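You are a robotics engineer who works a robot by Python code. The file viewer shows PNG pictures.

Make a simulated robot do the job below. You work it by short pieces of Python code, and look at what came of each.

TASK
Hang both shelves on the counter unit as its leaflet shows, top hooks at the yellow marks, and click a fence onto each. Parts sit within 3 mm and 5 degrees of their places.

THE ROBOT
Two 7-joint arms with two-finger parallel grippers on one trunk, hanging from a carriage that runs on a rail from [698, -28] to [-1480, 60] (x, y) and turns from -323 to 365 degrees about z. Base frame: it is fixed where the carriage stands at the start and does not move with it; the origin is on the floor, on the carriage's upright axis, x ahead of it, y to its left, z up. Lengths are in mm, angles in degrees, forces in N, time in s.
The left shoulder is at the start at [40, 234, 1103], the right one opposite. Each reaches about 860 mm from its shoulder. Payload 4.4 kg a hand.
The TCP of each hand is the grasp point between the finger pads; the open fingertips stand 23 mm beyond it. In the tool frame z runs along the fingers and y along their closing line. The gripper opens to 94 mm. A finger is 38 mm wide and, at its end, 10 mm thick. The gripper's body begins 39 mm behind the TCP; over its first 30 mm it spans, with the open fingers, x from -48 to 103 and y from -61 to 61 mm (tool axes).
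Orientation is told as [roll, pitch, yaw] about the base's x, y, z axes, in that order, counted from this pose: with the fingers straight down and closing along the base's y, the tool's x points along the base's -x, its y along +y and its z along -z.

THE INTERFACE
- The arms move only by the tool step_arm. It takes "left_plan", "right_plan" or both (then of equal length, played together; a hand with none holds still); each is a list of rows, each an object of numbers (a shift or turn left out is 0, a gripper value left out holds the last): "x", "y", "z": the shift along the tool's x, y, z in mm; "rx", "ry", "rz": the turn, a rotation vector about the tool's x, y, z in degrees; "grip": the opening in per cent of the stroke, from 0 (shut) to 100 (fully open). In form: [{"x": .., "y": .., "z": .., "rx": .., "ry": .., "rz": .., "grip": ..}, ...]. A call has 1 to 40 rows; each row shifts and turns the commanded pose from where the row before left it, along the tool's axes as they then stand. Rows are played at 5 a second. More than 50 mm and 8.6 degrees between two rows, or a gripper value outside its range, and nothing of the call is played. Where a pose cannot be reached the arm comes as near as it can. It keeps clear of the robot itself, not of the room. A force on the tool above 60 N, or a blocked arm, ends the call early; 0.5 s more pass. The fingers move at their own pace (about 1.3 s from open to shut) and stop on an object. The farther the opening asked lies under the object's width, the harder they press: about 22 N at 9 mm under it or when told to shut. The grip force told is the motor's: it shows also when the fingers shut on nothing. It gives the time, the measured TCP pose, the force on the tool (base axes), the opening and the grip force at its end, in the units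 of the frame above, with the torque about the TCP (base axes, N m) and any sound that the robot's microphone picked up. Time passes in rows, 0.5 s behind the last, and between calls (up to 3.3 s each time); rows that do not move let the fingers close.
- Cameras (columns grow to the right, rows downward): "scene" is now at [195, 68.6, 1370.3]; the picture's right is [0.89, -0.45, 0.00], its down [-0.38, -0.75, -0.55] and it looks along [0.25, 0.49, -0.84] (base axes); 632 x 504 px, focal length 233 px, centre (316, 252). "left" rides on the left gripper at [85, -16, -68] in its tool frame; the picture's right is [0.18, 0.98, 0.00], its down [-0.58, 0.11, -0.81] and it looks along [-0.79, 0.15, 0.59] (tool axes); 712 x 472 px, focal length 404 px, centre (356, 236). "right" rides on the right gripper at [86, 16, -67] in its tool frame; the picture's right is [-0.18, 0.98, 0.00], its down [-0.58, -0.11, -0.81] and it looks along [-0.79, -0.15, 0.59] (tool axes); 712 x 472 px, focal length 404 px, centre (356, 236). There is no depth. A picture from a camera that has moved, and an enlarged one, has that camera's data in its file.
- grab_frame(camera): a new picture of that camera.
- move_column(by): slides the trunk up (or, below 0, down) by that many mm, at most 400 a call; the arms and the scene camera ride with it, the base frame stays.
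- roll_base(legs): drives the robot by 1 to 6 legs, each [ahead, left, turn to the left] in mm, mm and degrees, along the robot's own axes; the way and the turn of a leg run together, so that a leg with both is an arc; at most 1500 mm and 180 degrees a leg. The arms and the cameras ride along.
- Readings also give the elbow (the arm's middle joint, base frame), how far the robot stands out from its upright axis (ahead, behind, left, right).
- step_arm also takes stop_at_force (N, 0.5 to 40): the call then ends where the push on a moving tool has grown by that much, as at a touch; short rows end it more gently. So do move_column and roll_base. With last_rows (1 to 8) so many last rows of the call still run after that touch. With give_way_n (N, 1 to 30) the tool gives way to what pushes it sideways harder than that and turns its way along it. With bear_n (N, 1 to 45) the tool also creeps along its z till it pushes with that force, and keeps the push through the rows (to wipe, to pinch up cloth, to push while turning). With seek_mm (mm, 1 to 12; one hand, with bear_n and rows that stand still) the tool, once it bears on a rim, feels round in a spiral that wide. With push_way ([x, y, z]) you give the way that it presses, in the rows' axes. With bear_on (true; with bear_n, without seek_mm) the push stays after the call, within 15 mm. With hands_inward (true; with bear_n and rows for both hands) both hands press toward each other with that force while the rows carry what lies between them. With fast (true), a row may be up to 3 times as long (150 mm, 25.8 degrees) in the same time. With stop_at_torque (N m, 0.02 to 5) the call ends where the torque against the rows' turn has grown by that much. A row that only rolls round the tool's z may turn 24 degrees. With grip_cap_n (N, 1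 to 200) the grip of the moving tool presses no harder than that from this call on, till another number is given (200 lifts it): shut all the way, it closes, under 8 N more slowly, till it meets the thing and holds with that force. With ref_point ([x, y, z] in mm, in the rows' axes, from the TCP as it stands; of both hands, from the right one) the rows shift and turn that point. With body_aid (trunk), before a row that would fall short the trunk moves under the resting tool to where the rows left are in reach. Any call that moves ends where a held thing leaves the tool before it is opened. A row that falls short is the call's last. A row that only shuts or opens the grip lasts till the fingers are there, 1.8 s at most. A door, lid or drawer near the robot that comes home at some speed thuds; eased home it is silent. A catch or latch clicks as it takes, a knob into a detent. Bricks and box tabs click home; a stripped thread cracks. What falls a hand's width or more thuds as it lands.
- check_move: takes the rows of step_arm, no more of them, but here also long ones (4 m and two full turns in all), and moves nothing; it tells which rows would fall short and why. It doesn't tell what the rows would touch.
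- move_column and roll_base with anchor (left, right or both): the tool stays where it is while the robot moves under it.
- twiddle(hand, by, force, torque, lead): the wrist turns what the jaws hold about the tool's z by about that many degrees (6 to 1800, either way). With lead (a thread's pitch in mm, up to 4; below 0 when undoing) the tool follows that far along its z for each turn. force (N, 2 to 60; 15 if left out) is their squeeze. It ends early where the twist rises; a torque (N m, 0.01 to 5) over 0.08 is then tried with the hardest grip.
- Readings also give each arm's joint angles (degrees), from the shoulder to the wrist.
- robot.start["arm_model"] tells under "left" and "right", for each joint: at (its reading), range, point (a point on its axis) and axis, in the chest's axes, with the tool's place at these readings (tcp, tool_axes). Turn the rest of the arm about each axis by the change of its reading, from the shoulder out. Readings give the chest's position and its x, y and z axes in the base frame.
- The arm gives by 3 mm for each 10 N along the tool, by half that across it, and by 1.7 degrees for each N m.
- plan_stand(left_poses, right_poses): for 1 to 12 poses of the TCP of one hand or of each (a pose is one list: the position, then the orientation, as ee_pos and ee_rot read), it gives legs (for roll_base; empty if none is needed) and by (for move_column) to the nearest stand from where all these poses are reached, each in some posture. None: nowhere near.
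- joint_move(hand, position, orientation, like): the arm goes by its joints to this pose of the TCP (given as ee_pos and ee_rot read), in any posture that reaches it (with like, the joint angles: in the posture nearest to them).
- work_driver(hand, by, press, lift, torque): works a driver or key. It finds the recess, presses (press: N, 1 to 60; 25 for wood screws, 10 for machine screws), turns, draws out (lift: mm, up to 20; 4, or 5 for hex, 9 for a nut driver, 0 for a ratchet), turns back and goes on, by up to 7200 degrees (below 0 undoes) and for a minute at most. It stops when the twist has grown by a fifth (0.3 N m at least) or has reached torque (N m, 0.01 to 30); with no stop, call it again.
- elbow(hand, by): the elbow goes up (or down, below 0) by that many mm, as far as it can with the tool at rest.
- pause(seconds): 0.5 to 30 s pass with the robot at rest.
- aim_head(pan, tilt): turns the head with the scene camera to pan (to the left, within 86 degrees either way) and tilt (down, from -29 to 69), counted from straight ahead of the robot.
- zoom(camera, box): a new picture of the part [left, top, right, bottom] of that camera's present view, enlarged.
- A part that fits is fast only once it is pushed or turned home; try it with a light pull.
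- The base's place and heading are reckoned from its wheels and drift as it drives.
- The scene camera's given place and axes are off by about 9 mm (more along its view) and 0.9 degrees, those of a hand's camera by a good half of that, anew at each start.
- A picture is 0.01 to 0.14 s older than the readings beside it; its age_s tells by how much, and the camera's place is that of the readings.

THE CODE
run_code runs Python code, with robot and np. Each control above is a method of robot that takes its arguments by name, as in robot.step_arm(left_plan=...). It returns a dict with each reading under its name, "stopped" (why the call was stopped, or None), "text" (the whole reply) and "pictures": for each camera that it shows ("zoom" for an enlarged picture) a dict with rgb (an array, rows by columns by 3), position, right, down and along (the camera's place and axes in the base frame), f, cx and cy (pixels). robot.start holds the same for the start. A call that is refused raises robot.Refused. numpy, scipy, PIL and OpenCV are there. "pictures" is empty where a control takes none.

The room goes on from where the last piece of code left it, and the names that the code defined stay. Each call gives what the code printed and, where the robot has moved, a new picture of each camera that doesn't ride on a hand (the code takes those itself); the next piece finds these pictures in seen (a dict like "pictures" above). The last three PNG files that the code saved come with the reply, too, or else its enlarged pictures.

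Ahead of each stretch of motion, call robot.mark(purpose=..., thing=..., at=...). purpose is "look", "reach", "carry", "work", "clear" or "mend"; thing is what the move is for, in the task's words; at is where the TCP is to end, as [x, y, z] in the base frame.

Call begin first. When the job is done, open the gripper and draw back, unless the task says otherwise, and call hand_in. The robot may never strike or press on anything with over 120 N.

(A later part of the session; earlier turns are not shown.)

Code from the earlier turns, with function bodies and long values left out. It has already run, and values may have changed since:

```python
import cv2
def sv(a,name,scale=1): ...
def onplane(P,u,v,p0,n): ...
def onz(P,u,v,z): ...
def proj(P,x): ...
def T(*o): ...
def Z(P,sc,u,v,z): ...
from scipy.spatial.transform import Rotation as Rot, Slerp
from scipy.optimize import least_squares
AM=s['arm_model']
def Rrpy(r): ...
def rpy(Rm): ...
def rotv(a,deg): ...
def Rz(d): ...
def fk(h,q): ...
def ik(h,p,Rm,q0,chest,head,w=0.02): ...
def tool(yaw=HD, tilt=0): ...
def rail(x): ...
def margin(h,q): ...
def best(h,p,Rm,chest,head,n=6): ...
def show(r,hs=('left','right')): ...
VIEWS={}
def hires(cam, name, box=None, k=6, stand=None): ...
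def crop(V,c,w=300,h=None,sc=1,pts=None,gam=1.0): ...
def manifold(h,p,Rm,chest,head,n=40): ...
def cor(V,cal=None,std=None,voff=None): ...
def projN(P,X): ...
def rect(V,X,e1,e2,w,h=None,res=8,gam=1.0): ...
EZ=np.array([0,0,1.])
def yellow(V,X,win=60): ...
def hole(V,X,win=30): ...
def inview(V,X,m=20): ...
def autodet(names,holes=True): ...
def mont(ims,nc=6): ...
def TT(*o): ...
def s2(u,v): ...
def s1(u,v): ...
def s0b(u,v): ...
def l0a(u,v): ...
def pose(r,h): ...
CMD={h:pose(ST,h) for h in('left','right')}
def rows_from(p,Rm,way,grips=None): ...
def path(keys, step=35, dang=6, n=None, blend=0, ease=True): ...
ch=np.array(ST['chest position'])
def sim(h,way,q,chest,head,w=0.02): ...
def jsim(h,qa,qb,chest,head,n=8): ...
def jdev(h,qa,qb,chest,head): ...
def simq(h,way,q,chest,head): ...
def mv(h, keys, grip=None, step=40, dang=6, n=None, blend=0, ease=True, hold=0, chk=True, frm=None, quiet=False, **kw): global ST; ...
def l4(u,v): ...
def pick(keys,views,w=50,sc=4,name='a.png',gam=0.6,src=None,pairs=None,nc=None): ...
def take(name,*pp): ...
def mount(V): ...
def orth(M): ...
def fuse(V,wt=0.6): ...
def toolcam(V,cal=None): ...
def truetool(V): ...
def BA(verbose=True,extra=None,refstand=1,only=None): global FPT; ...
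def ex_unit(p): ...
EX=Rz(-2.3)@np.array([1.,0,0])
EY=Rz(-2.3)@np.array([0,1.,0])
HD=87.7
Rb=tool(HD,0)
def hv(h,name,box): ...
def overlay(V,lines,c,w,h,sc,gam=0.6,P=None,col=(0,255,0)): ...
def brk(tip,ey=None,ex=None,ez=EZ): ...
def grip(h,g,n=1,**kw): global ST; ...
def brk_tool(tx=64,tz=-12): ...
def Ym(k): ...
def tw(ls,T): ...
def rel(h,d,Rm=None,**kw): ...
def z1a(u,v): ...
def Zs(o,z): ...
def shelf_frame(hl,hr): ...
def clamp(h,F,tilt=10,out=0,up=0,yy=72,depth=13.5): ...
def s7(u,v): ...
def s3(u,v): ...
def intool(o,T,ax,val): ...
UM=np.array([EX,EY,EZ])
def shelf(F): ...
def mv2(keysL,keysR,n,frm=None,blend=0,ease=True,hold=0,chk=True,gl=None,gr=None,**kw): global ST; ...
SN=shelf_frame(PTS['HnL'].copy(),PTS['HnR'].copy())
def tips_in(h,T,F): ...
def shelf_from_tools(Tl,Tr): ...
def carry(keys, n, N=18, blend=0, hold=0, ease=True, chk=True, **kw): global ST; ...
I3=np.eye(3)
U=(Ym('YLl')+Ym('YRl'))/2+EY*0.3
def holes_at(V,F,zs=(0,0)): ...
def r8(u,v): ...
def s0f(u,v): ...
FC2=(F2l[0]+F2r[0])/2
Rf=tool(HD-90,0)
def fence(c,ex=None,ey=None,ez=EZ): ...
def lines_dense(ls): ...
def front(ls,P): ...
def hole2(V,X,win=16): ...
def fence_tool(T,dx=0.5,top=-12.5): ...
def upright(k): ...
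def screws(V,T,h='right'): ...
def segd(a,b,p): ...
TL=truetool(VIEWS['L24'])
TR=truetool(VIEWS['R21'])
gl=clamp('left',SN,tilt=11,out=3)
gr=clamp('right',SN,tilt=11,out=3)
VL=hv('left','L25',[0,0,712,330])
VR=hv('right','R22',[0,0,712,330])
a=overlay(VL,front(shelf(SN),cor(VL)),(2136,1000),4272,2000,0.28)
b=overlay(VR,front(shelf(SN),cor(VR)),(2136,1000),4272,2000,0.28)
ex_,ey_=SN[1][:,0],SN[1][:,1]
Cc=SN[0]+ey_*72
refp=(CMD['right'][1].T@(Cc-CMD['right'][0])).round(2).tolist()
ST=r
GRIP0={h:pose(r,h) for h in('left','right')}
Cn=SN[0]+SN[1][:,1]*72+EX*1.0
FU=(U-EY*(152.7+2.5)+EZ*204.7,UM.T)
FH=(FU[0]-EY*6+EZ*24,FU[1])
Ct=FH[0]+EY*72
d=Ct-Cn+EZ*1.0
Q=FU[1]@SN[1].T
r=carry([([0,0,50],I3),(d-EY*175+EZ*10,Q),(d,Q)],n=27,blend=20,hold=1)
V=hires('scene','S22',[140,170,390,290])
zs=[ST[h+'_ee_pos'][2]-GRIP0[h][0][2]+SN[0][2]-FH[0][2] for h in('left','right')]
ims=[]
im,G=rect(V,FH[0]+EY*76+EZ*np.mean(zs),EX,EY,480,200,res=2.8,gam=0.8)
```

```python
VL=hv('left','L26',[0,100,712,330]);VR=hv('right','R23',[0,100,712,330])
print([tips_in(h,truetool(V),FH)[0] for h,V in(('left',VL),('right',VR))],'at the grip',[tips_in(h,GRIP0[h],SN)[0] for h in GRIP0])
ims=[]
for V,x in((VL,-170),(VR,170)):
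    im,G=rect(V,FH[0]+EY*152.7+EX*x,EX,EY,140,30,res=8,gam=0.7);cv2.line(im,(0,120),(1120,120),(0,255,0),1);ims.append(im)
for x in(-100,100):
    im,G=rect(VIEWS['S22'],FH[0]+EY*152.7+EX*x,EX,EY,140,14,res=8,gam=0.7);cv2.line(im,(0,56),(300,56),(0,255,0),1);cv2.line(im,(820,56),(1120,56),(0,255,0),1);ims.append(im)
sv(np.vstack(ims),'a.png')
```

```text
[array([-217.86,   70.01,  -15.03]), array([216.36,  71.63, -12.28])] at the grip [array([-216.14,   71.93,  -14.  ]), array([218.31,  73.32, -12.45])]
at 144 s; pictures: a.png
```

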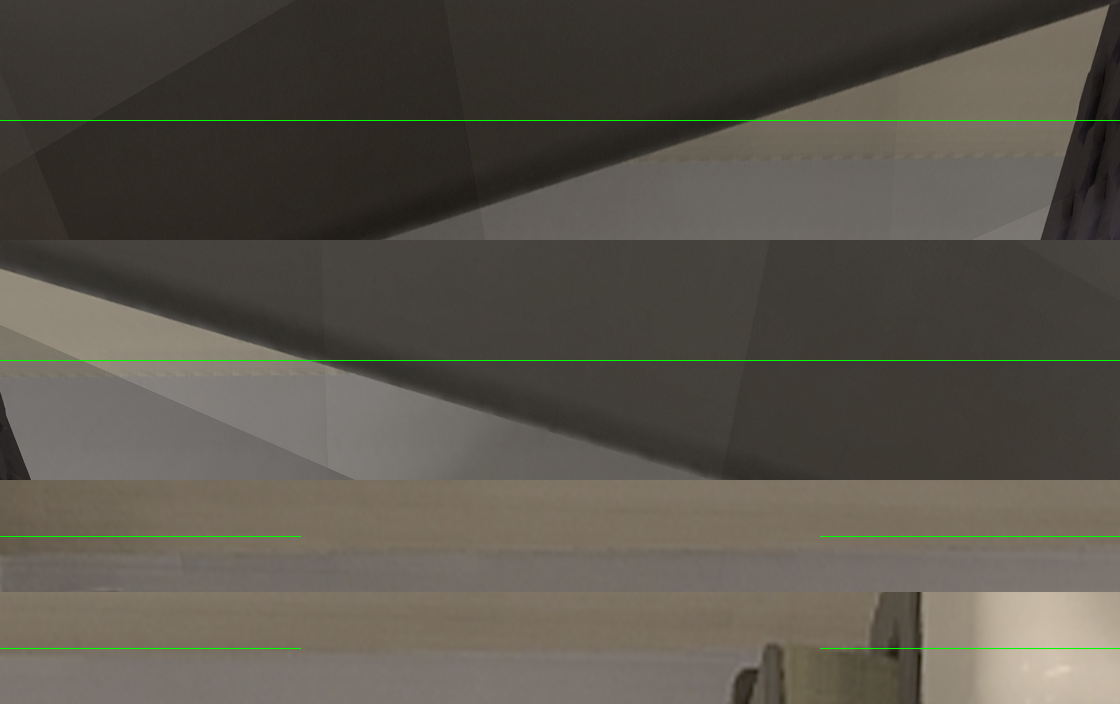

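```python
def fres(v):
    dx,dy,yaw,h,roll,pit=v
    Y=lambda x:dy+yaw*x/200; H=lambda x,y:h+roll*x/200+pit*(y-72)/76
    return [(Y(-150)+0.62*H(-150,15)+1.1)/.4,(Y(150)+0.59*H(150,15)-0.66)/.4,(dx-0.48*H(-150,15)+0.70)/.2,(dx+0.115*H(150,15)+0.23)/.2,
      (Y(-100)+.88*H(-100,152)+1.7)/.4,(Y(100)+.88*H(100,152)+0.5)/.4,(Y(-125)+1.9*H(-125,152)+4.7)/1.5,(Y(120)+1.9*H(120,152)+2)/1.5,
      (Y(-217)+1.9)/1,(Y(217)+1.7)/1,(H(-217,72)+1)/.8,(H(217,72)-.2)/.8,(dx+.75)/.6,pit/1.0]
v=least_squares(fres,np.zeros(6)).x;print(v)
dx,dy,yaw,hh,roll,pit=v
Qc=rotv(EZ,-np.degrees(yaw/200))@rotv(EY,np.degrees(roll/200))@rotv(EX,-np.degrees(pit/76)*0.7)
d0=-EX*dx+EY*(5.5-dy)
r=carry([(d0-EZ*2,Qc),(d0-EZ*(11+hh),Qc)],n=7,chk=False,hold=3,ease=False)
V=hires('scene','S23',[140,170,390,290])
FM=(FU[0]-EY*0.5+EZ*13,FU[1])
zs=[ST[h+'_ee_pos'][2]-GRIP0[h][0][2]+SN[0][2]-FM[0][2] for h in('left','right')];print('height at the ends',zs)
for sg in(-1,1):
    X=FM[0]+FM[1]@np.array([sg*150,15,0]);g,im=hole2(V,X);print(sg,UM@(g-X))
```

```text
[-0.49 -0.73  0.62  0.18  0.67 -0.82]
t 146.2 stopped: None
left [87.9, 592.7, 1153.4] [-9.8, -0.1, 87.7] F [-18.3, 0.5, -3.2] T [0.04, 0.38, -0.27] gap 94.0 0.3 
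   q [74.5, 47.2, -77.1, 85.6, 87.0, -84.3, 38.6] elb [-131.8, 331.1, 1318.3]
right [437.0, 578.1, 1153.8] [10.0, 0.0, 87.3] F [18.5, -0.3, -2.9] T [-0.06, -0.44, 0.18] gap 94.3 1.3 
   q [71.6, 20.2, -71.3, 79.0, -103.6, 89.9, -126.3] elb [695.8, 349.0, 1278.8]
{'left': [-18.09, 0.77, -3.23], 'right': [18.16, -0.64, -3.26]}
height at the ends [np.float64(0.8665680564090508), np.float64(-0.13343194359094923)]
-1 [-1.09  0.41  0.  ]
1 [-0.47 -0.53  0.  ]
at 146 s; pictures: scene, 1610_zoom.png, 1611_zoom.png, 1612_zoom.png
```

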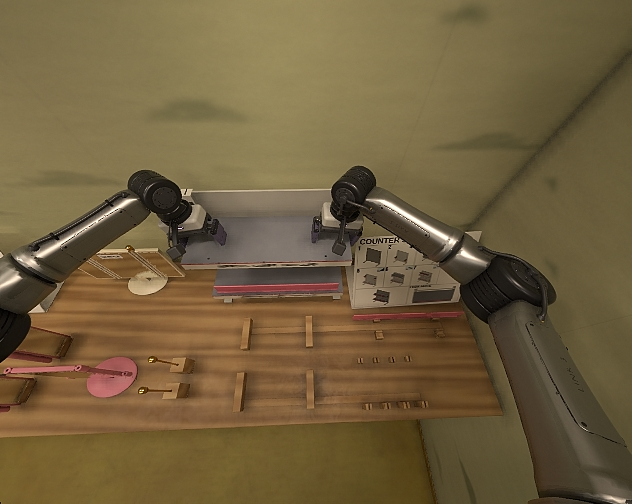

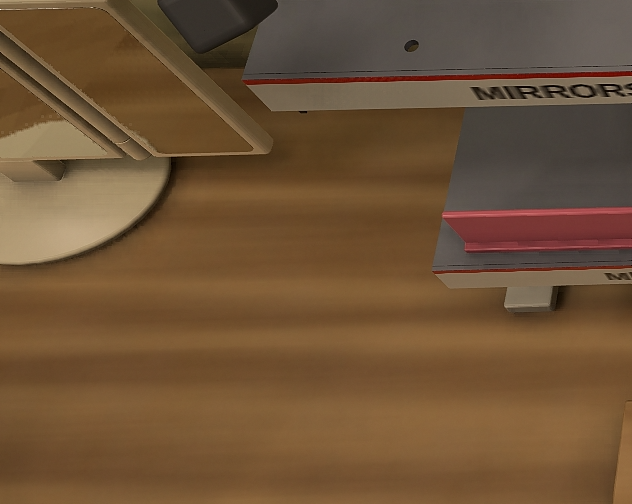

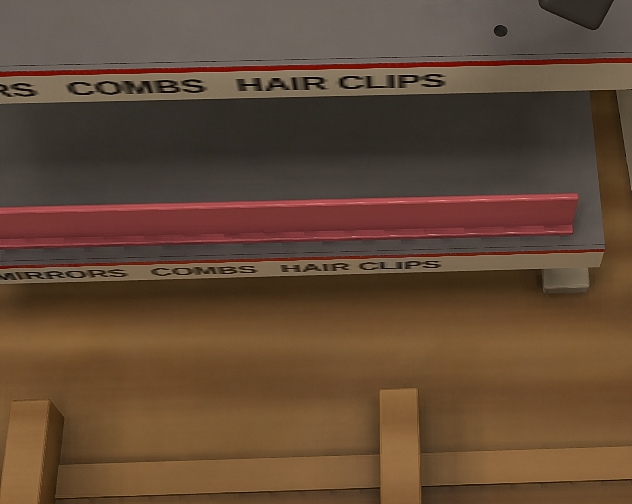

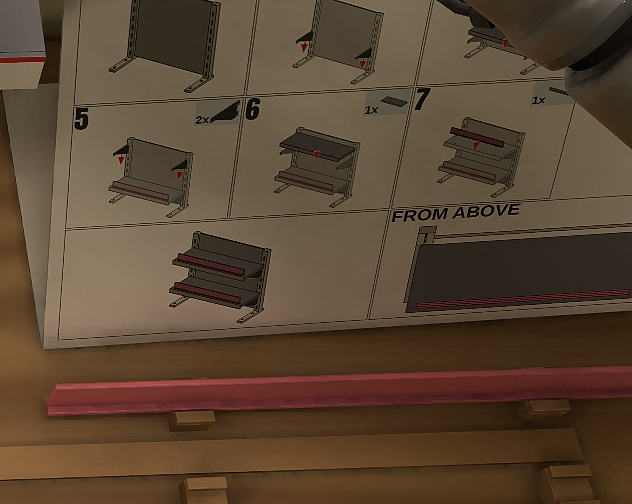

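```python
r=carry([(-EZ*6+EX*0.4,I3)],n=3,chk=False,hold=2,ease=False)
fz=r['left_force'][2]+r['right_force'][2];print(fz)
if fz<-3.5:
    r=carry([(-EZ*10,I3)],n=5,chk=False,hold=3,ease=False)
print('height at the ends',[ST[h+'_ee_pos'][2]-GRIP0[h][0][2]+SN[0][2]-FU[0][2] for h in('left','right')])
V=hires('scene','S24',[140,170,390,290])
FS=(FU[0]-EY*0.5,FU[1])
im,G=rect(V,FS[0]+EY*76,EX,EY,480,200,res=2.8,gam=0.8)
for yy in(0,152.7): cv2.line(im,(0,int((100+76-yy)*2.8)),(1344,int((100+76-yy)*2.8)),(0,255,0),1)
sv(im,'c.png')
for sg in(-1,1):
    X=FS[0]+FS[1]@np.array([sg*150,15,-2]);g,im=hole2(V,X);print(sg,UM@(g-X))
```

```text
t 147.4 stopped: None
left [88.1, 591.1, 1147.1] [-10.0, -0.2, 87.9] F [-18.5, 0.5, -3.1] T [0.04, 0.41, -0.23] gap 94.0 0.0 
   q [73.9, 47.2, -77.2, 85.5, 86.6, -83.6, 38.5] elb [-132.3, 323.2, 1312.5]
right [437.8, 577.8, 1147.2] [9.9, -0.1, 87.3] F [19.1, 0.6, -2.4] T [0.0, -0.47, 0.25] gap 94.3 0.5 
   q [71.1, 20.2, -71.6, 78.8, -103.9, 89.3, -126.6] elb [698.0, 344.3, 1277.8]
{'left': [-17.57, 0.69, -3.08], 'right': [17.74, 0.31, -2.72]}
-5.5
t 149.2 stopped: None
left [88.0, 592.2, 1139.2] [-9.7, -0.3, 87.9] F [-17.8, 0.4, 0.9] T [0.11, 0.59, -0.27] gap 94.0 0.3 
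   q [73.2, 46.9, -77.4, 85.2, 85.9, -83.0, 38.4] elb [-128.9, 327.0, 1311.4]
right [436.8, 577.9, 1140.0] [9.8, -0.3, 87.4] F [17.4, -1.1, -0.9] T [0.0, -0.59, 0.13] gap 94.3 1.3 
   q [70.6, 20.1, -72.0, 78.5, -104.6, 88.6, -126.8] elb [697.7, 344.0, 1272.8]
{'left': [-17.82, 0.86, 1.14], 'right': [17.77, -2.17, 0.41]}
height at the ends [np.float64(-0.33343194359076733), np.float64(-0.9334319435909038)]
-1 [-0.66  0.53  0.  ]
1 [-0.16 -0.03  0.  ]
at 149 s; pictures: scene, c.png
```

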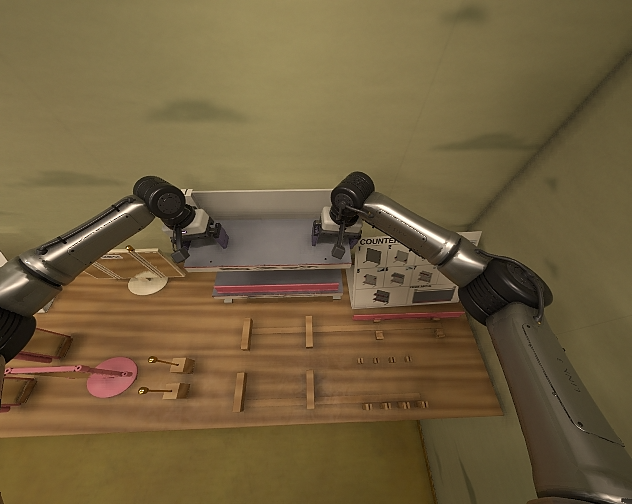

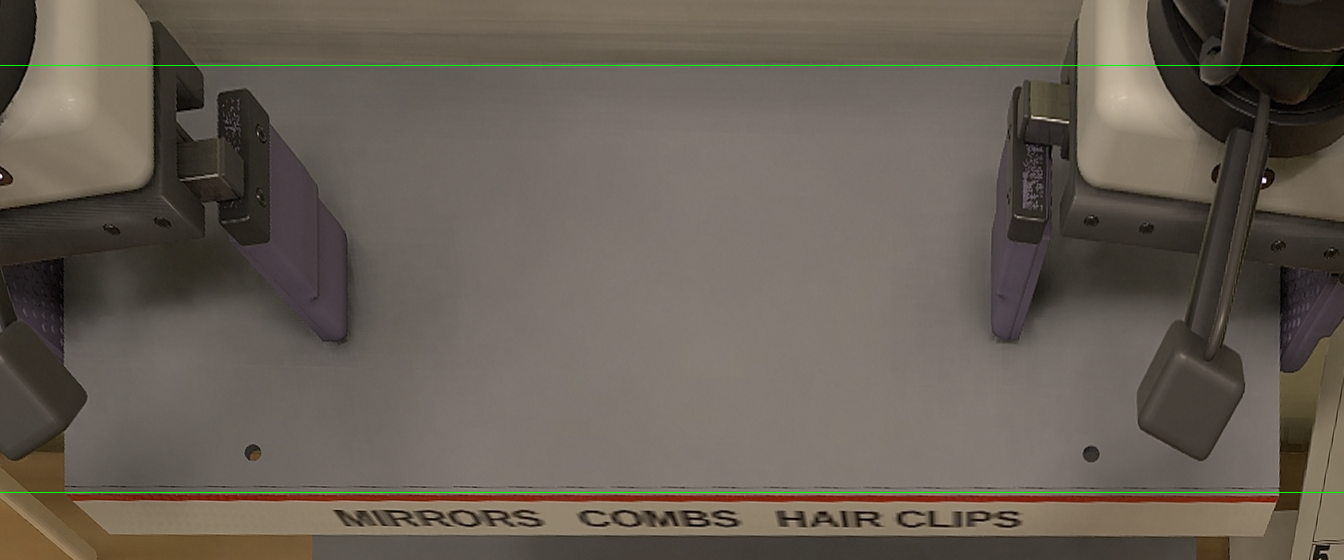

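```python
robot.mark(purpose='clear',thing='shelf',at=[480,460,1160])
pl,Rl=CMD['left'];pr,Rr=CMD['right']
r=mv2([(pl-EX*11,Rl)],[(pr+EX*11,Rr)],n=3,ease=False,chk=False)
for h in('left','right'): CMD[h]=(np.array(ST[h+'_ee_pos']),CMD[h][1])
pl,Rl=CMD['left'];pr,Rr=CMD['right']
kl=[(pl+[-1,0,32],Rl),([96,520,1192],Rb),([100,455,1185],Rb)]
kr=[(pr+[1,0,32],Rr),([447,510,1180],tool(HD-12,0)),([490,450,1150],tool(HD-32,0))]
r=mv2(kl,kr,n=11,blend=15,gr=[100,100,100]+[38]*8)
GF=FC2-EZ*12.5;tg=GF+EZ*85
way=path([CMD['right'],(tg,Rf),(GF,Rf)],step=36,blend=15)
qs,es,el=simq('right',way,ST['right_joint angles'],ch,86);print(es.max(),qs[-1].round(0),el[:,0].round(0),el[-1],min(margin('right',q) for q in qs))
```

```text
t 150.1 stopped: None
left [86.8, 593.6, 1138.9] [-11.0, -0.2, 87.8] F [0.6, 0.8, 0.0] T [-0.02, 0.01, 0.03] gap 93.9 0.1 
   q [72.7, 47.4, -76.8, 84.7, 86.9, -82.4, 37.3] elb [-131.2, 323.4, 1307.9]
right [440.9, 577.7, 1140.3] [11.2, -0.3, 87.4] F [-0.8, -0.4, -0.3] T [-0.01, 0.01, 0.01] gap 93.9 0.1 
   q [70.2, 21.0, -71.5, 79.0, -103.8, 87.8, -127.4] elb [700.7, 343.3, 1271.6]
t 152.8 stopped: None
left [97.3, 452.8, 1186.5] [-0.4, -0.1, 87.5] F [-1.4, 0.5, 0.3] T [0.02, -0.01, 0.0] gap 93.9 0.0 
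   q [76.2, 58.3, -78.8, 119.0, 83.5, -92.6, 61.4] elb [-183.0, 281.1, 1332.4]
right [492.3, 450.0, 1150.5] [0.1, 0.0, 55.4] F [-0.4, 0.1, -0.4] T [-0.02, 0.02, 0.04] gap 35.4 0.0 
   q [67.5, 34.4, -73.1, 110.4, -106.3, 99.5, -77.7] elb [778.5, 299.6, 1268.1]
0.0009859875001291525 [  39.   43.  -73.   72. -120.   61.  -60.] [780. 787. 799. 812. 824. 833. 841. 847. 852. 855. 856. 853. 841. 829. 822. 819.] [ 818.91  183.21 1160.05] 15.745186956952423
at 153 s; pictures: scene
```

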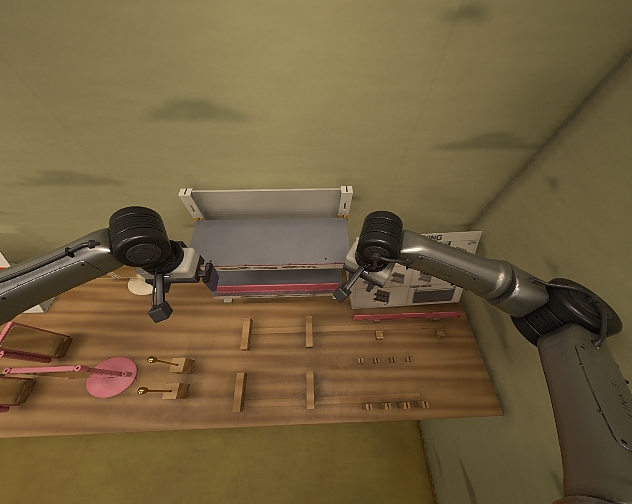

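```python
qF,e,pp=ik('right',tg,Rf,np.array([14,24,-14,88,-148,94,-78.]),ch,86);print(qF,e,pp[3],jdev('right',ST['right_joint angles'],qF,ch,86))
jsim('right',ST['right_joint angles'],qF,ch,86,4)
robot.mark(purpose='reach',thing='fence',at=GF.round(1).tolist())
r=robot.joint_move(hand='right',position=tg.tolist(),orientation=[0,0,HD-90],like=qF.tolist());ST=r
show(r,['right']);print(r['stands out']);CMD['right']=(tg,Rf)
V=hv('right','R24',[150,0,600,330]);TR=truetool(V);print(TR[0],rpy(TR[1]))
im,G=rect(V,FC2+EX*60,EX,EY,180,30,res=7,gam=0.8);cv2.line(im,(0,105),(1260,105),(0,255,0),1)
im2,G=rect(V,FC2+EX*150-EZ*37,EX,EY,180,30,res=7,gam=0.8);cv2.line(im2,(0,105),(1260,105),(0,255,0),1);cv2.line(im2,(630+350,0),(630+350,210),(0,255,0),1)
im3,G=rect(VIEWS['S7'],FC2-EX*150,EX,EY,180,30,res=7,gam=0.8);cv2.line(im3,(0,105),(1260,105),(0,255,0),1);cv2.line(im3,(630-350,0),(630-350,210),(0,255,0),1)
im4,G=rect(VIEWS['S7'],FC2+EX*150,EX,EY,180,30,res=7,gam=0.8);cv2.line(im4,(0,105),(1260,105),(0,255,0),1);cv2.line(im4,(630+350,0),(630+350,210),(0,255,0),1)
sv(mont([im,im2,im3,im4],1),'a.png')
VL=hv('left','L27',[150,0,600,330]);V=hires('scene','S25',[170,180,380,310])
F2=(FS[0]-EZ*2.2,FS[1])
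sv(overlay(VL,front(shelf(F2),cor(VL)),(2250,1000),2700,2000,0.4),'b.png');sv(overlay(V,shelf(F2),(1650,1480),1260,760,1.1),'c.png')
for n,sg in[('S25',-1),('S25',1),('L27',-1)]:
    X=F2[0]+F2[1]@np.array([sg*150,15,0]);g,im=hole2(VIEWS[n],X);print(n,sg,UM@(g-X))
```

```text
[  15.26   27.54  -14.88   87.08 -149.93   95.51  -79.88] 0.0003039381356054141 [ 745.3   115.02 1067.14] (np.float64(64.21737227026274), np.float64(0.0))
   [ 492.  450. 1151.] z [-0.  0. -1.] elb [ 779.  300. 1267.] wr [ 492.  449. 1313.]
   [ 507.  488. 1120.] z [-0.1   0.08 -0.99] elb [ 770.  274. 1205.] wr [ 524.  475. 1281.]
   [ 554.  509. 1069.] z [-0.13  0.12 -0.98] elb [ 762.  233. 1149.] wr [ 575.  490. 1228.]
   [627. 498. 996.] z [-0.09  0.1  -0.99] elb [ 753.  180. 1102.] wr [ 641.  482. 1156.]
   [716. 441. 909.] z [-0.  0. -1.] elb [ 745.  115. 1067.] wr [ 716.  441. 1072.]
t 155.3 stopped: None
right [715.7, 441.0, 909.9] [0.2, 0.0, -2.3] F [-0.6, -0.5, 0.1] T [0.03, 0.0, 0.01] gap 35.4 0.1 
   q [16.4, 30.8, -19.5, 87.2, -146.1, 93.5, -76.5] elb [761.7, 117.7, 1076.1]
[529.0, 94.0, 609.0, 495.0]
[715.69 441.05 909.33] [ 0.11 -0.04 -2.36]
S25 -1 [-0.97  1.22  0.  ]
S25 1 [-0.41  0.22  0.  ]
L27 -1 [-0.16  2.34  0.  ]
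at 155 s; pictures: scene, a.png, b.png, c.png
```

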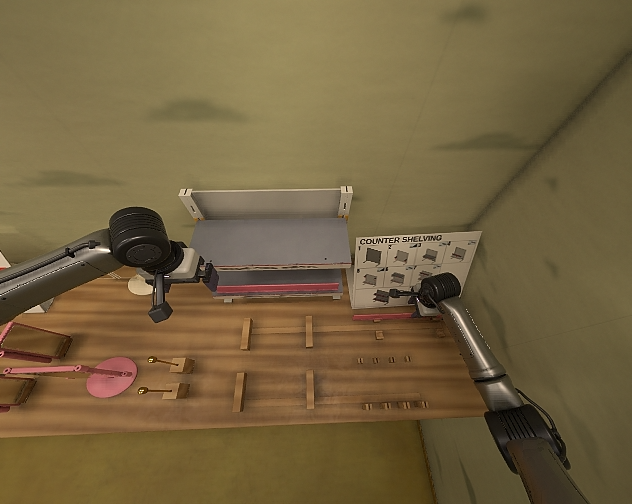

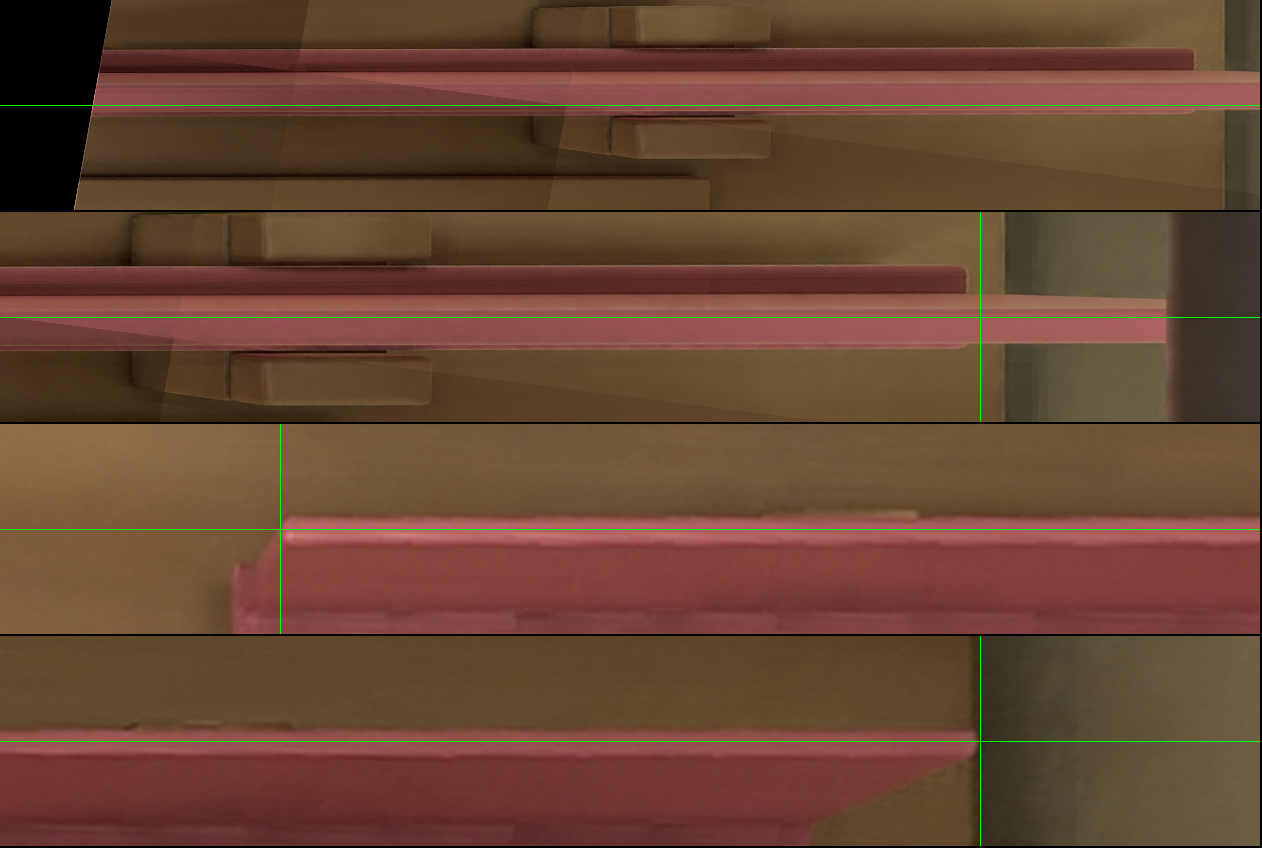

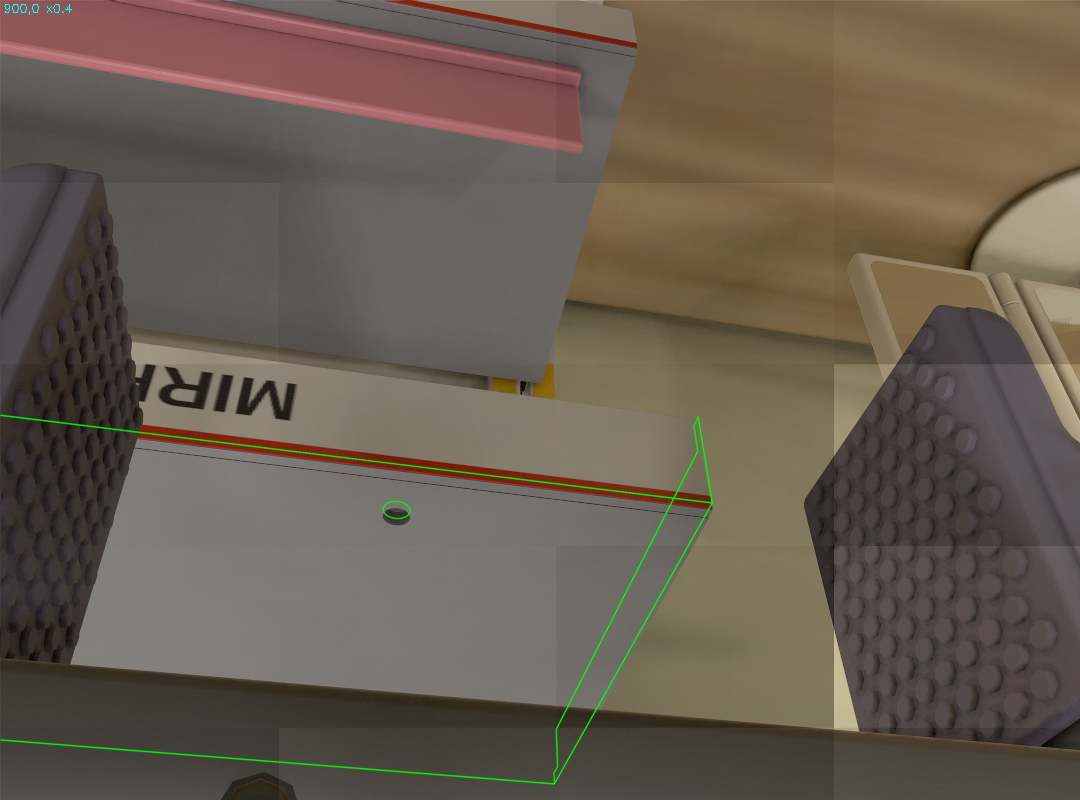

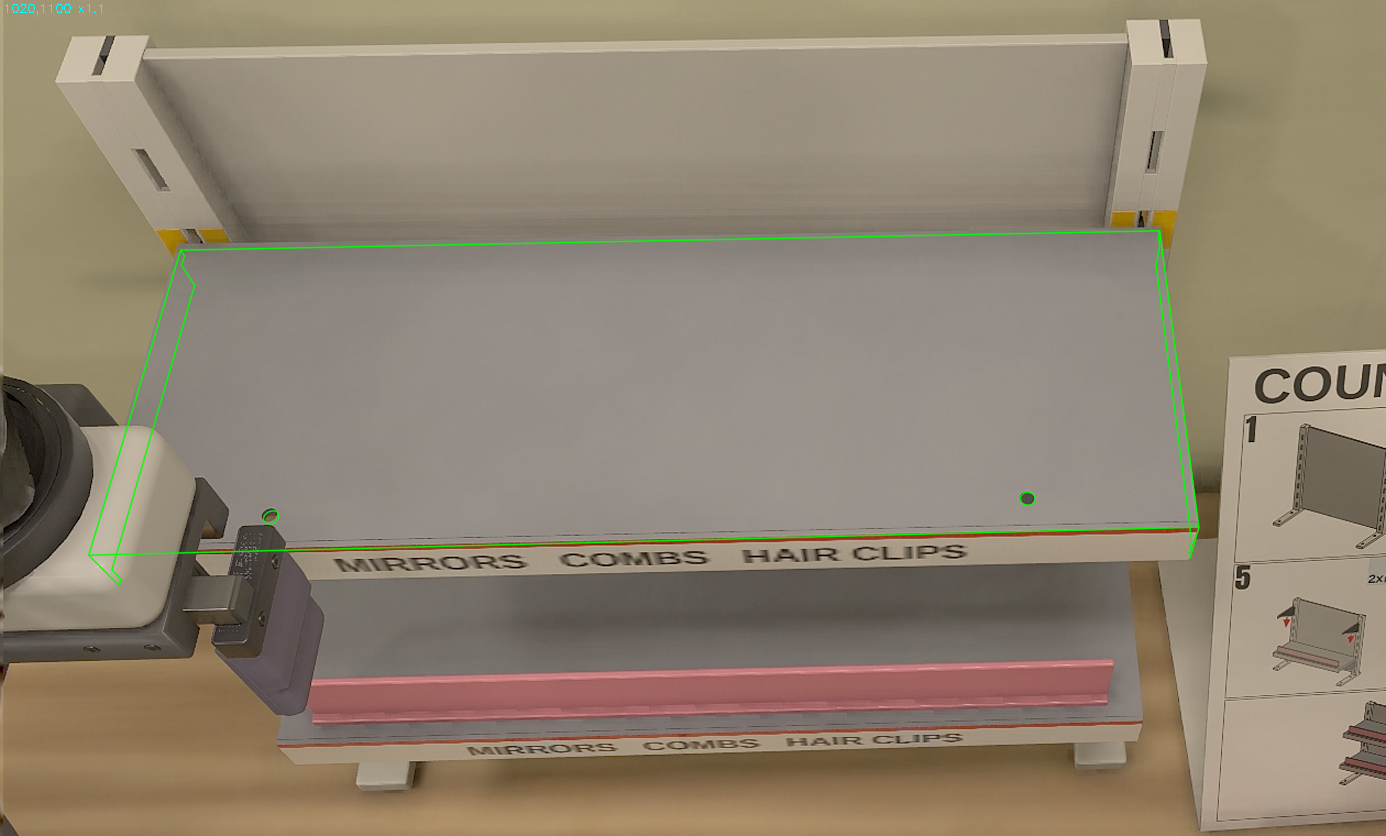

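```python
r=mv('right',[(GF+[-1.2,-0.8,-1.2],Rz(0.2)@Rf)],frm=TR,n=7)
V=hv('right','R25',[150,0,600,330]);T25=truetool(V);print(T25[0],rpy(T25[1]),UM@(T25[0]-GF))
sv(overlay(V,front(fence(FC2),cor(V)),(2250,1000),2700,2000,0.4),'b.png')
```

```text
t 157.1 stopped: None
right [714.6, 438.8, 821.2] [0.1, 0.0, -2.3] F [0.2, 0.3, 1.0] T [0.03, 0.02, 0.0] gap 35.4 0.2 
   q [17.2, 28.2, -25.2, 72.4, -147.1, 79.5, -79.1] elb [744.3, 123.2, 1071.2]
[714.54 438.77 821.35] [ 0.03  0.01 -2.29] [-1.87 -1.98 -3.15]
at 157 s; pictures: scene, b.png
```

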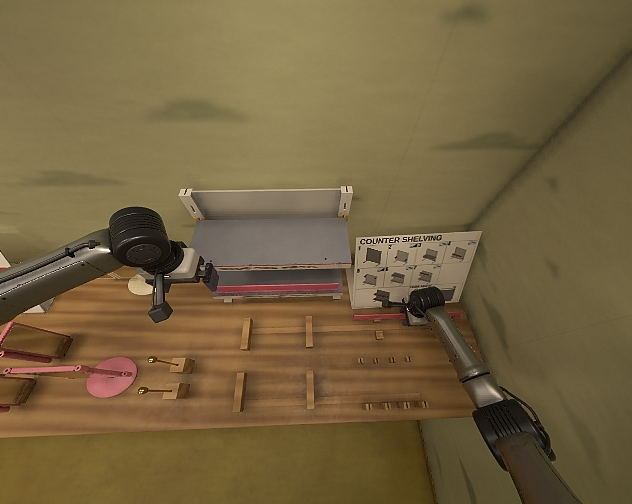

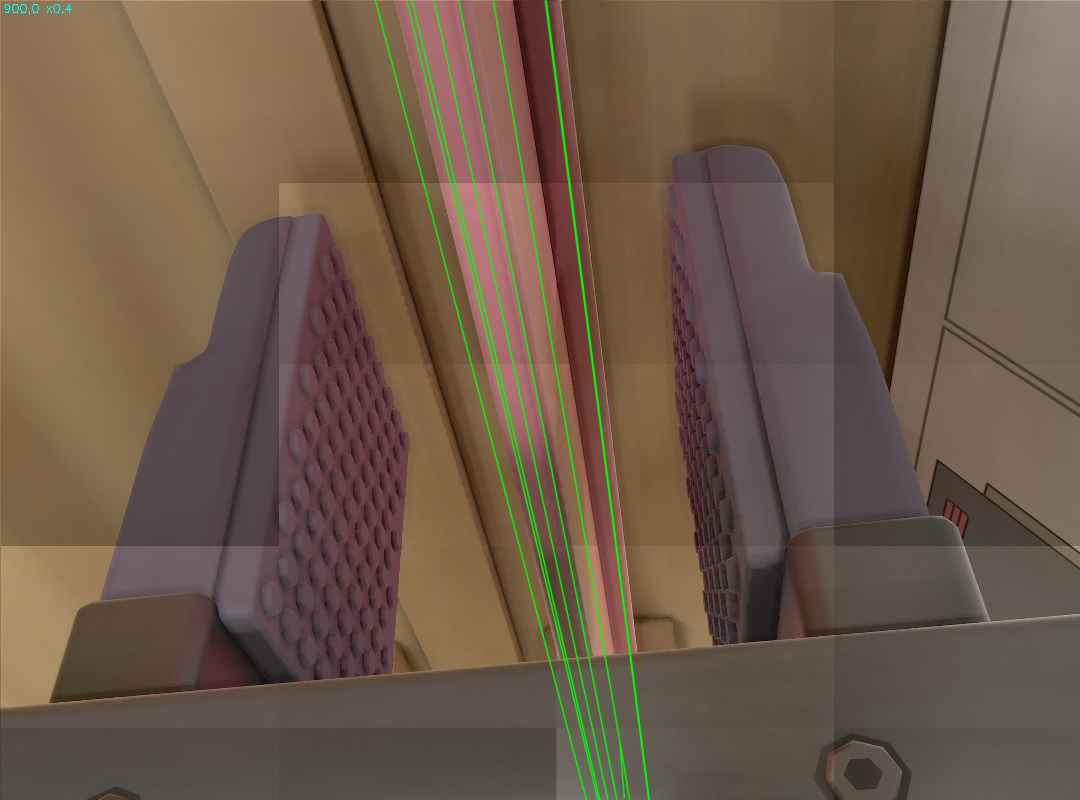

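```python
p,Rm=CMD['right'];p2=p+[1.3,2.6,3.6]
r=robot.step_arm(right_plan=rows_from(p,Rm,[(p2,Rm),(p2,Rm)],[24,24]));ST=r;show(r,['right']);CMD['right']=(p2,Rm)
e=UM@(np.array(r['right_ee_pos'])-GF);print(e)
if e[2]>-0.8 and abs(e[1]-0.6)<2:
    r=grip('right',0)
    V=hv('right','R26',[150,0,600,330]);T26=truetool(V);print(T26[0],rpy(T26[1]),UM@(T26[0]-GF))
    sv(np.hstack([crop(VIEWS['R15'],(2150,900),1400,1800,0.45,gam=0.6),crop(V,(2150,900),1400,1800,0.45,gam=0.6)]),'b.png')
```

```text
t 158.0 stopped: None
right [716.9, 441.5, 825.9] [0.1, 0.0, -2.3] F [0.0, -0.8, 0.2] T [-0.01, -0.01, 0.0] gap 22.5 0.1 
   q [17.6, 28.4, -25.2, 72.5, -146.8, 80.0, -79.2] elb [746.8, 126.4, 1070.0]
[0.38 0.84 1.4 ]
t 158.8 stopped: None
right [716.9, 441.4, 825.8] [0.1, 0.0, -2.3] F [-0.1, 0.7, -0.5] T [-0.02, 0.01, -0.03] gap 3.7 21.9 
   q [17.6, 28.4, -25.2, 72.5, -146.8, 80.0, -79.2] elb [746.8, 126.4, 1070.0]
[716.16 441.42 826.01] [ 0.04 -0.03 -2.31] [-0.36  0.73  1.51]
at 159 s; pictures: scene, b.png
```

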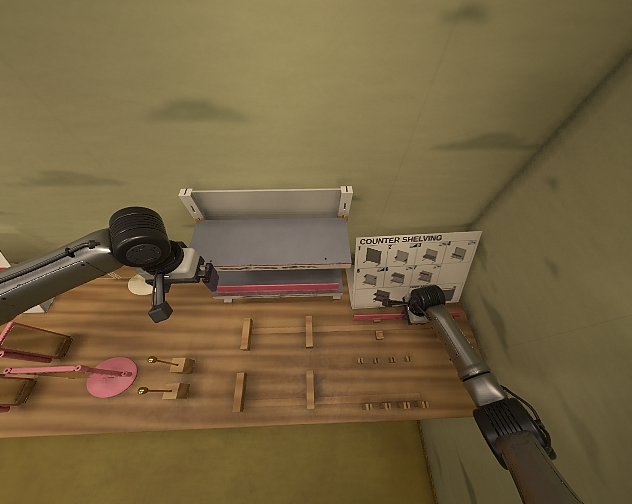

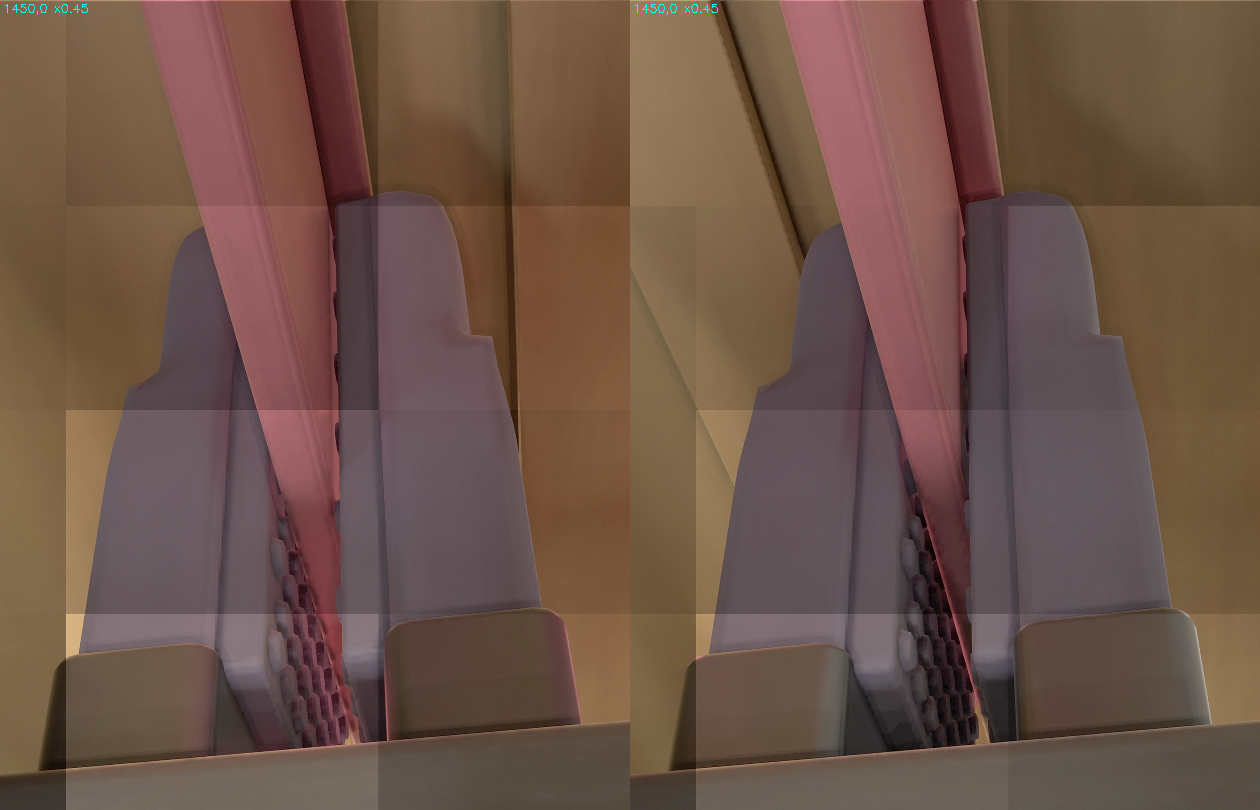

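```python
P=robot.grab_frame(camera='scene')['pictures']['scene'];sv(P['rgb'],'a.png',2)
P=robot.grab_frame(camera='right')['pictures']['right'];sv(P['rgb'],'b.png',1.5)
P=robot.grab_frame(camera='left')['pictures']['left'];sv(P['rgb'],'c.png',1.5)
print(ch)
```

```text
[ 335.   -14.3 1383.1]
at 159 s; pictures: a.png, b.png, c.png
```

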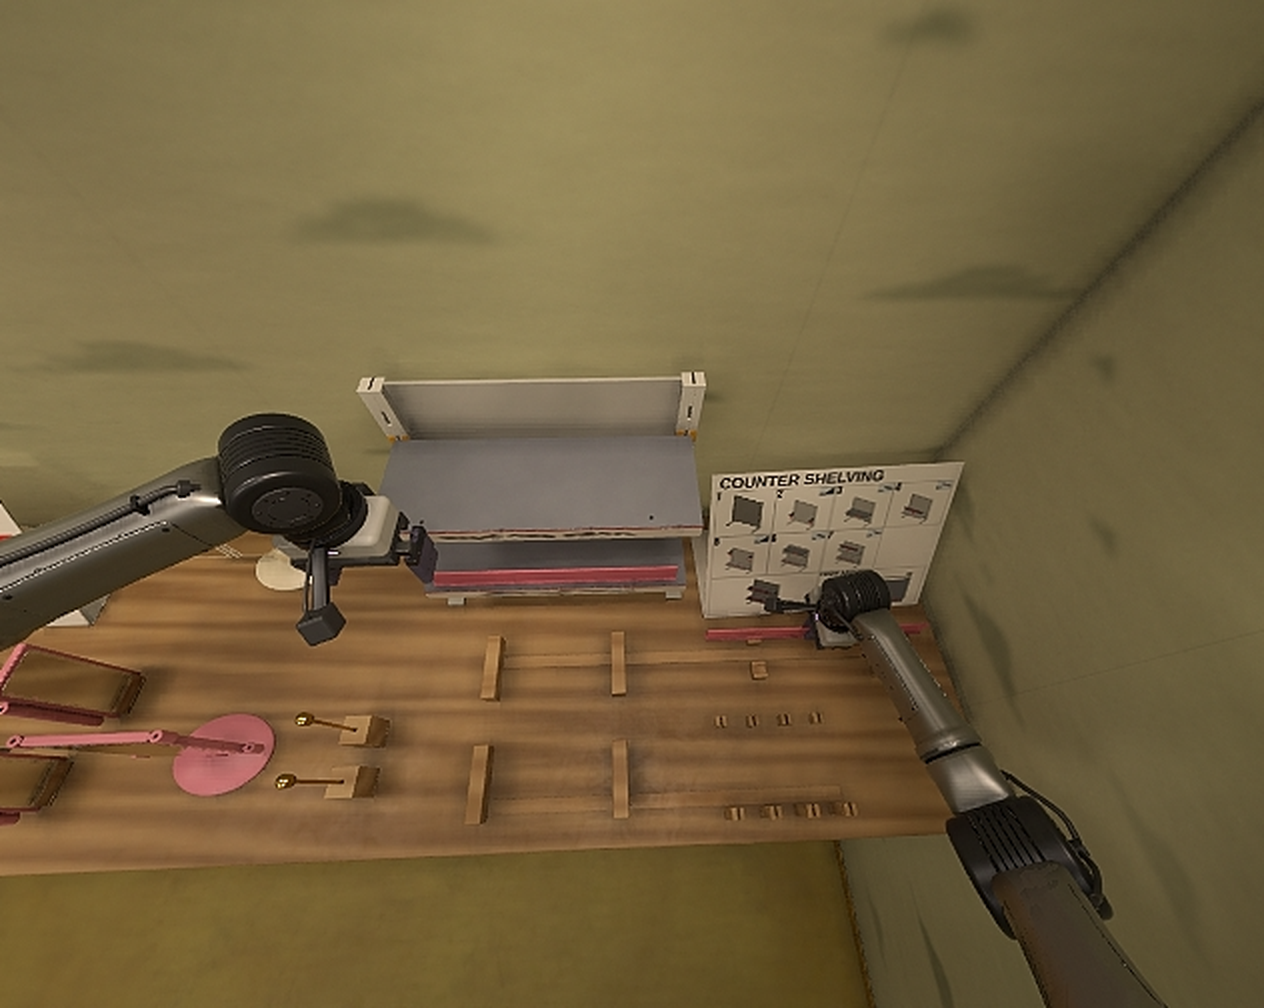

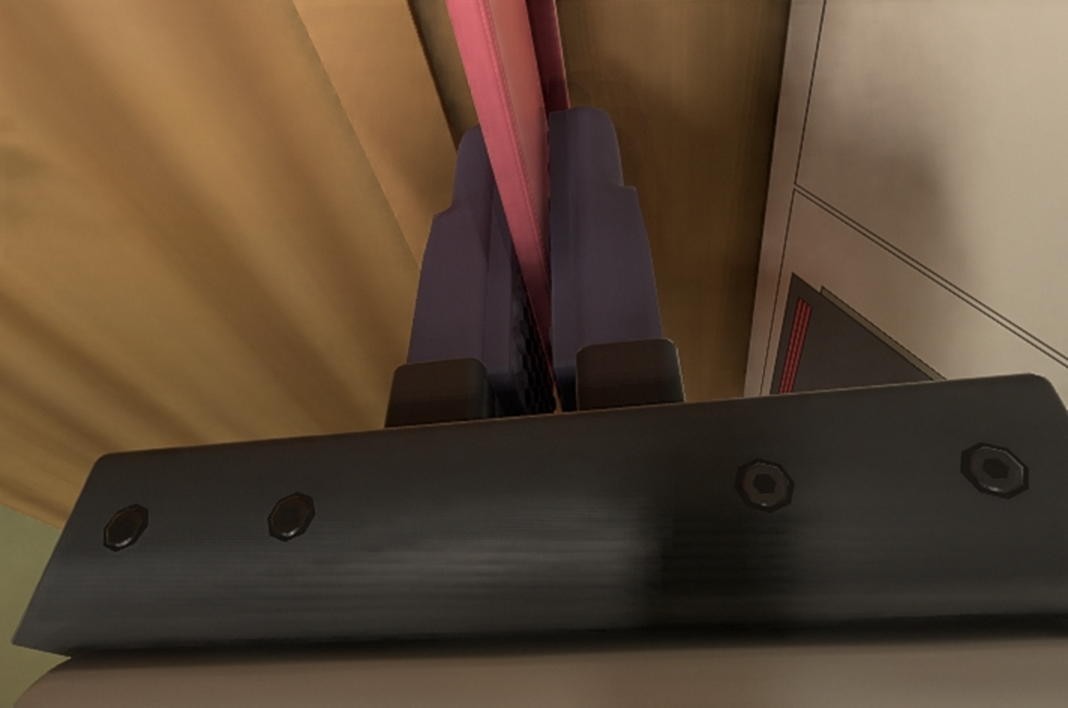

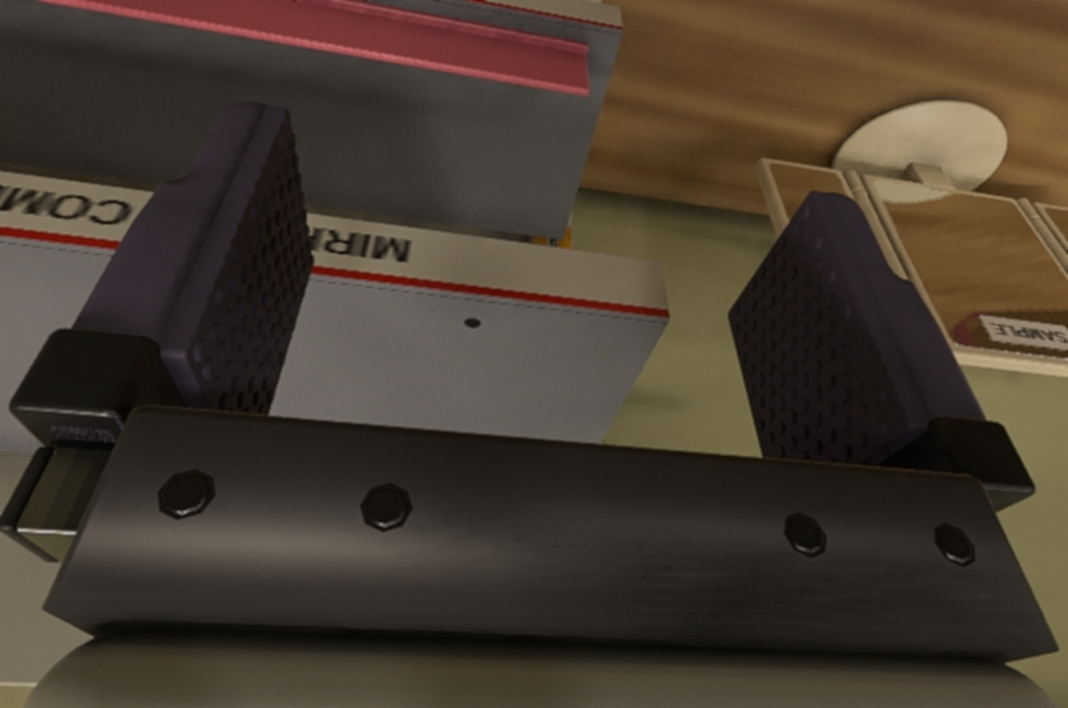

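```python
HM2=F2[0]+F2[1]@np.array([-0.5,15.1,1.0]);print(HM2)
print(F2[1].round(4),Rf.round(4))
Rt=Rz(-0.19)@rotv(EX,0.3)@Rf
HOV=HM2+Rt@np.array([0,0,-49.]);print(HOV,rpy(Rt))
p0=CMD['right'][0]
keys=[(p0+[0,0,65],Rf),(np.array([640,440,1060.]),Rf),(np.array([520,470,1195.]),Rt),(HOV+EX*170+[0,0,32],Rt),(HOV+[0,0,14],Rt),(HOV,Rt)]
way=path([CMD['right']]+keys,step=34,blend=25)
qs,es,el=simq('right',way,ST['right_joint angles'],ch,86)
for w,q,e,l in zip(way,qs,es,el): print(w[0].round(0),q.round(0),round(e,1),l.round(0))
rows=rows_from(*CMD['right'],way,None)
print(len(rows),robot.check_move(right_plan=rows)['text'])
print(np.array(AM['right']['range']))
```

```text
[ 259.47  528.5  1121.89]
[[ 1.    0.04  0.  ]
 [-0.04  1.    0.  ]
 [ 0.    0.    1.  ]] [[-1.    0.04  0.  ]
 [ 0.04  1.    0.  ]
 [ 0.    0.   -1.  ]]
[ 259.46  528.24 1170.89] [ 0.3   0.   -2.49]
[717. 442. 830.] [  18.   29.  -25.   73. -147.   80.  -79.] 0.0 [ 748.  127. 1073.]
[717. 442. 839.] [  18.   29.  -25.   75. -146.   82.  -79.] 0.0 [ 751.  125. 1074.]
[717. 442. 855.] [  17.   30.  -24.   78. -146.   84.  -78.] 0.0 [ 756.  123. 1076.]
[717. 442. 877.] [  17.   31.  -24.   81. -145.   87.  -76.] 0.0 [ 763.  121. 1080.]
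[712. 442. 903.] [  17.   32.  -23.   86. -144.   91.  -74.] 0.0 [ 768.  120. 1083.]
[698. 442. 933.] [  18.   32.  -23.   91. -144.   96.  -72.] 0.0 [ 770.  123. 1085.]
[684. 441. 964.] [  19.   32.  -22.   96. -143.  101.  -69.] 0.0 [ 771.  128. 1087.]
[670. 441. 994.] [  20.   32.  -22.  100. -142.  106.  -66.] 0.0 [ 769.  136. 1090.]
[ 656.  440. 1024.] [  22.   31.  -22.  104. -141.  111.  -64.] 0.0 [ 766.  147. 1092.]
[ 642.  441. 1054.] [  27.   35.  -28.  107. -134.  112.  -56.] 0.0 [ 784.  164. 1114.]
[ 622.  445. 1080.] [  33.   37.  -35.  109. -129.  112.  -49.] 0.0 [ 794.  187. 1138.]
[ 600.  450. 1105.] [  40.   37.  -41.  110. -124.  112.  -43.] 0.0 [ 797.  212. 1161.]
[ 578.  456. 1130.] [  46.   37.  -46.  110. -119.  112.  -38.] 0.0 [ 795.  236. 1183.]
[ 556.  461. 1154.] [  53.   36.  -51.  110. -115.  112.  -33.] 0.0 [ 789.  259. 1206.]
[ 534.  467. 1179.] [  58.   34.  -55.  109. -111.  112.  -29.] 0.0 [ 780.  281. 1229.]
[ 509.  476. 1195.] [  63.   31.  -58.  106. -109.  112.  -27.] 0.0 [ 762.  302. 1243.]
[ 481.  492. 1198.] [  64.   26.  -59.  102. -110.  112.  -26.] 0.0 [ 735.  319. 1248.]
[ 452.  509. 1201.] [  66.   21.  -60.   97. -111.  112.  -26.] 0.0 [ 706.  335. 1253.]
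[ 421.  520. 1202.] [  68.   17.  -61.   92. -113.  111.  -26.] 0.0 [ 678.  347. 1257.]
[ 388.  523. 1199.] [  68.   13.  -62.   89. -114.  110.  -25.] 0.0 [ 650.  355. 1258.]
[ 355.  524. 1195.] [  69.    8.  -64.   85. -115.  110.  -24.] 0.0 [ 621.  361. 1259.]
[ 322.  526. 1192.] [  69.    4.  -65.   81. -116.  109.  -23.] 0.0 [ 592.  364. 1262.]
[ 295.  527. 1189.] [  70.   -0.  -65.   77. -117.  108.  -23.] 0.0 [ 567.  366. 1265.]
[ 274.  528. 1185.] [  70.   -3.  -66.   74. -117.  107.  -23.] 0.0 [ 548.  366. 1268.]
[ 265.  528. 1178.] [  70.   -4.  -67.   72. -118.  106.  -23.] 0.0 [ 539.  365. 1266.]
[ 261.  528. 1173.] [  69.   -5.  -67.   71. -118.  105.  -23.] 0.0 [ 535.  364. 1265.]
[ 259.  528. 1171.] [  69.   -5.  -67.   71. -119.  105.  -23.] 0.0 [ 534.  364. 1264.]
27 every row is in reach
[[ -66.  170.]
 [ -23.  147.]
 [-147.  147.]
 [   2.  144.]
 [-164.  164.]
 [-115.  115.]
 [-172.  172.]]
at 159 s; pictures: scene
```

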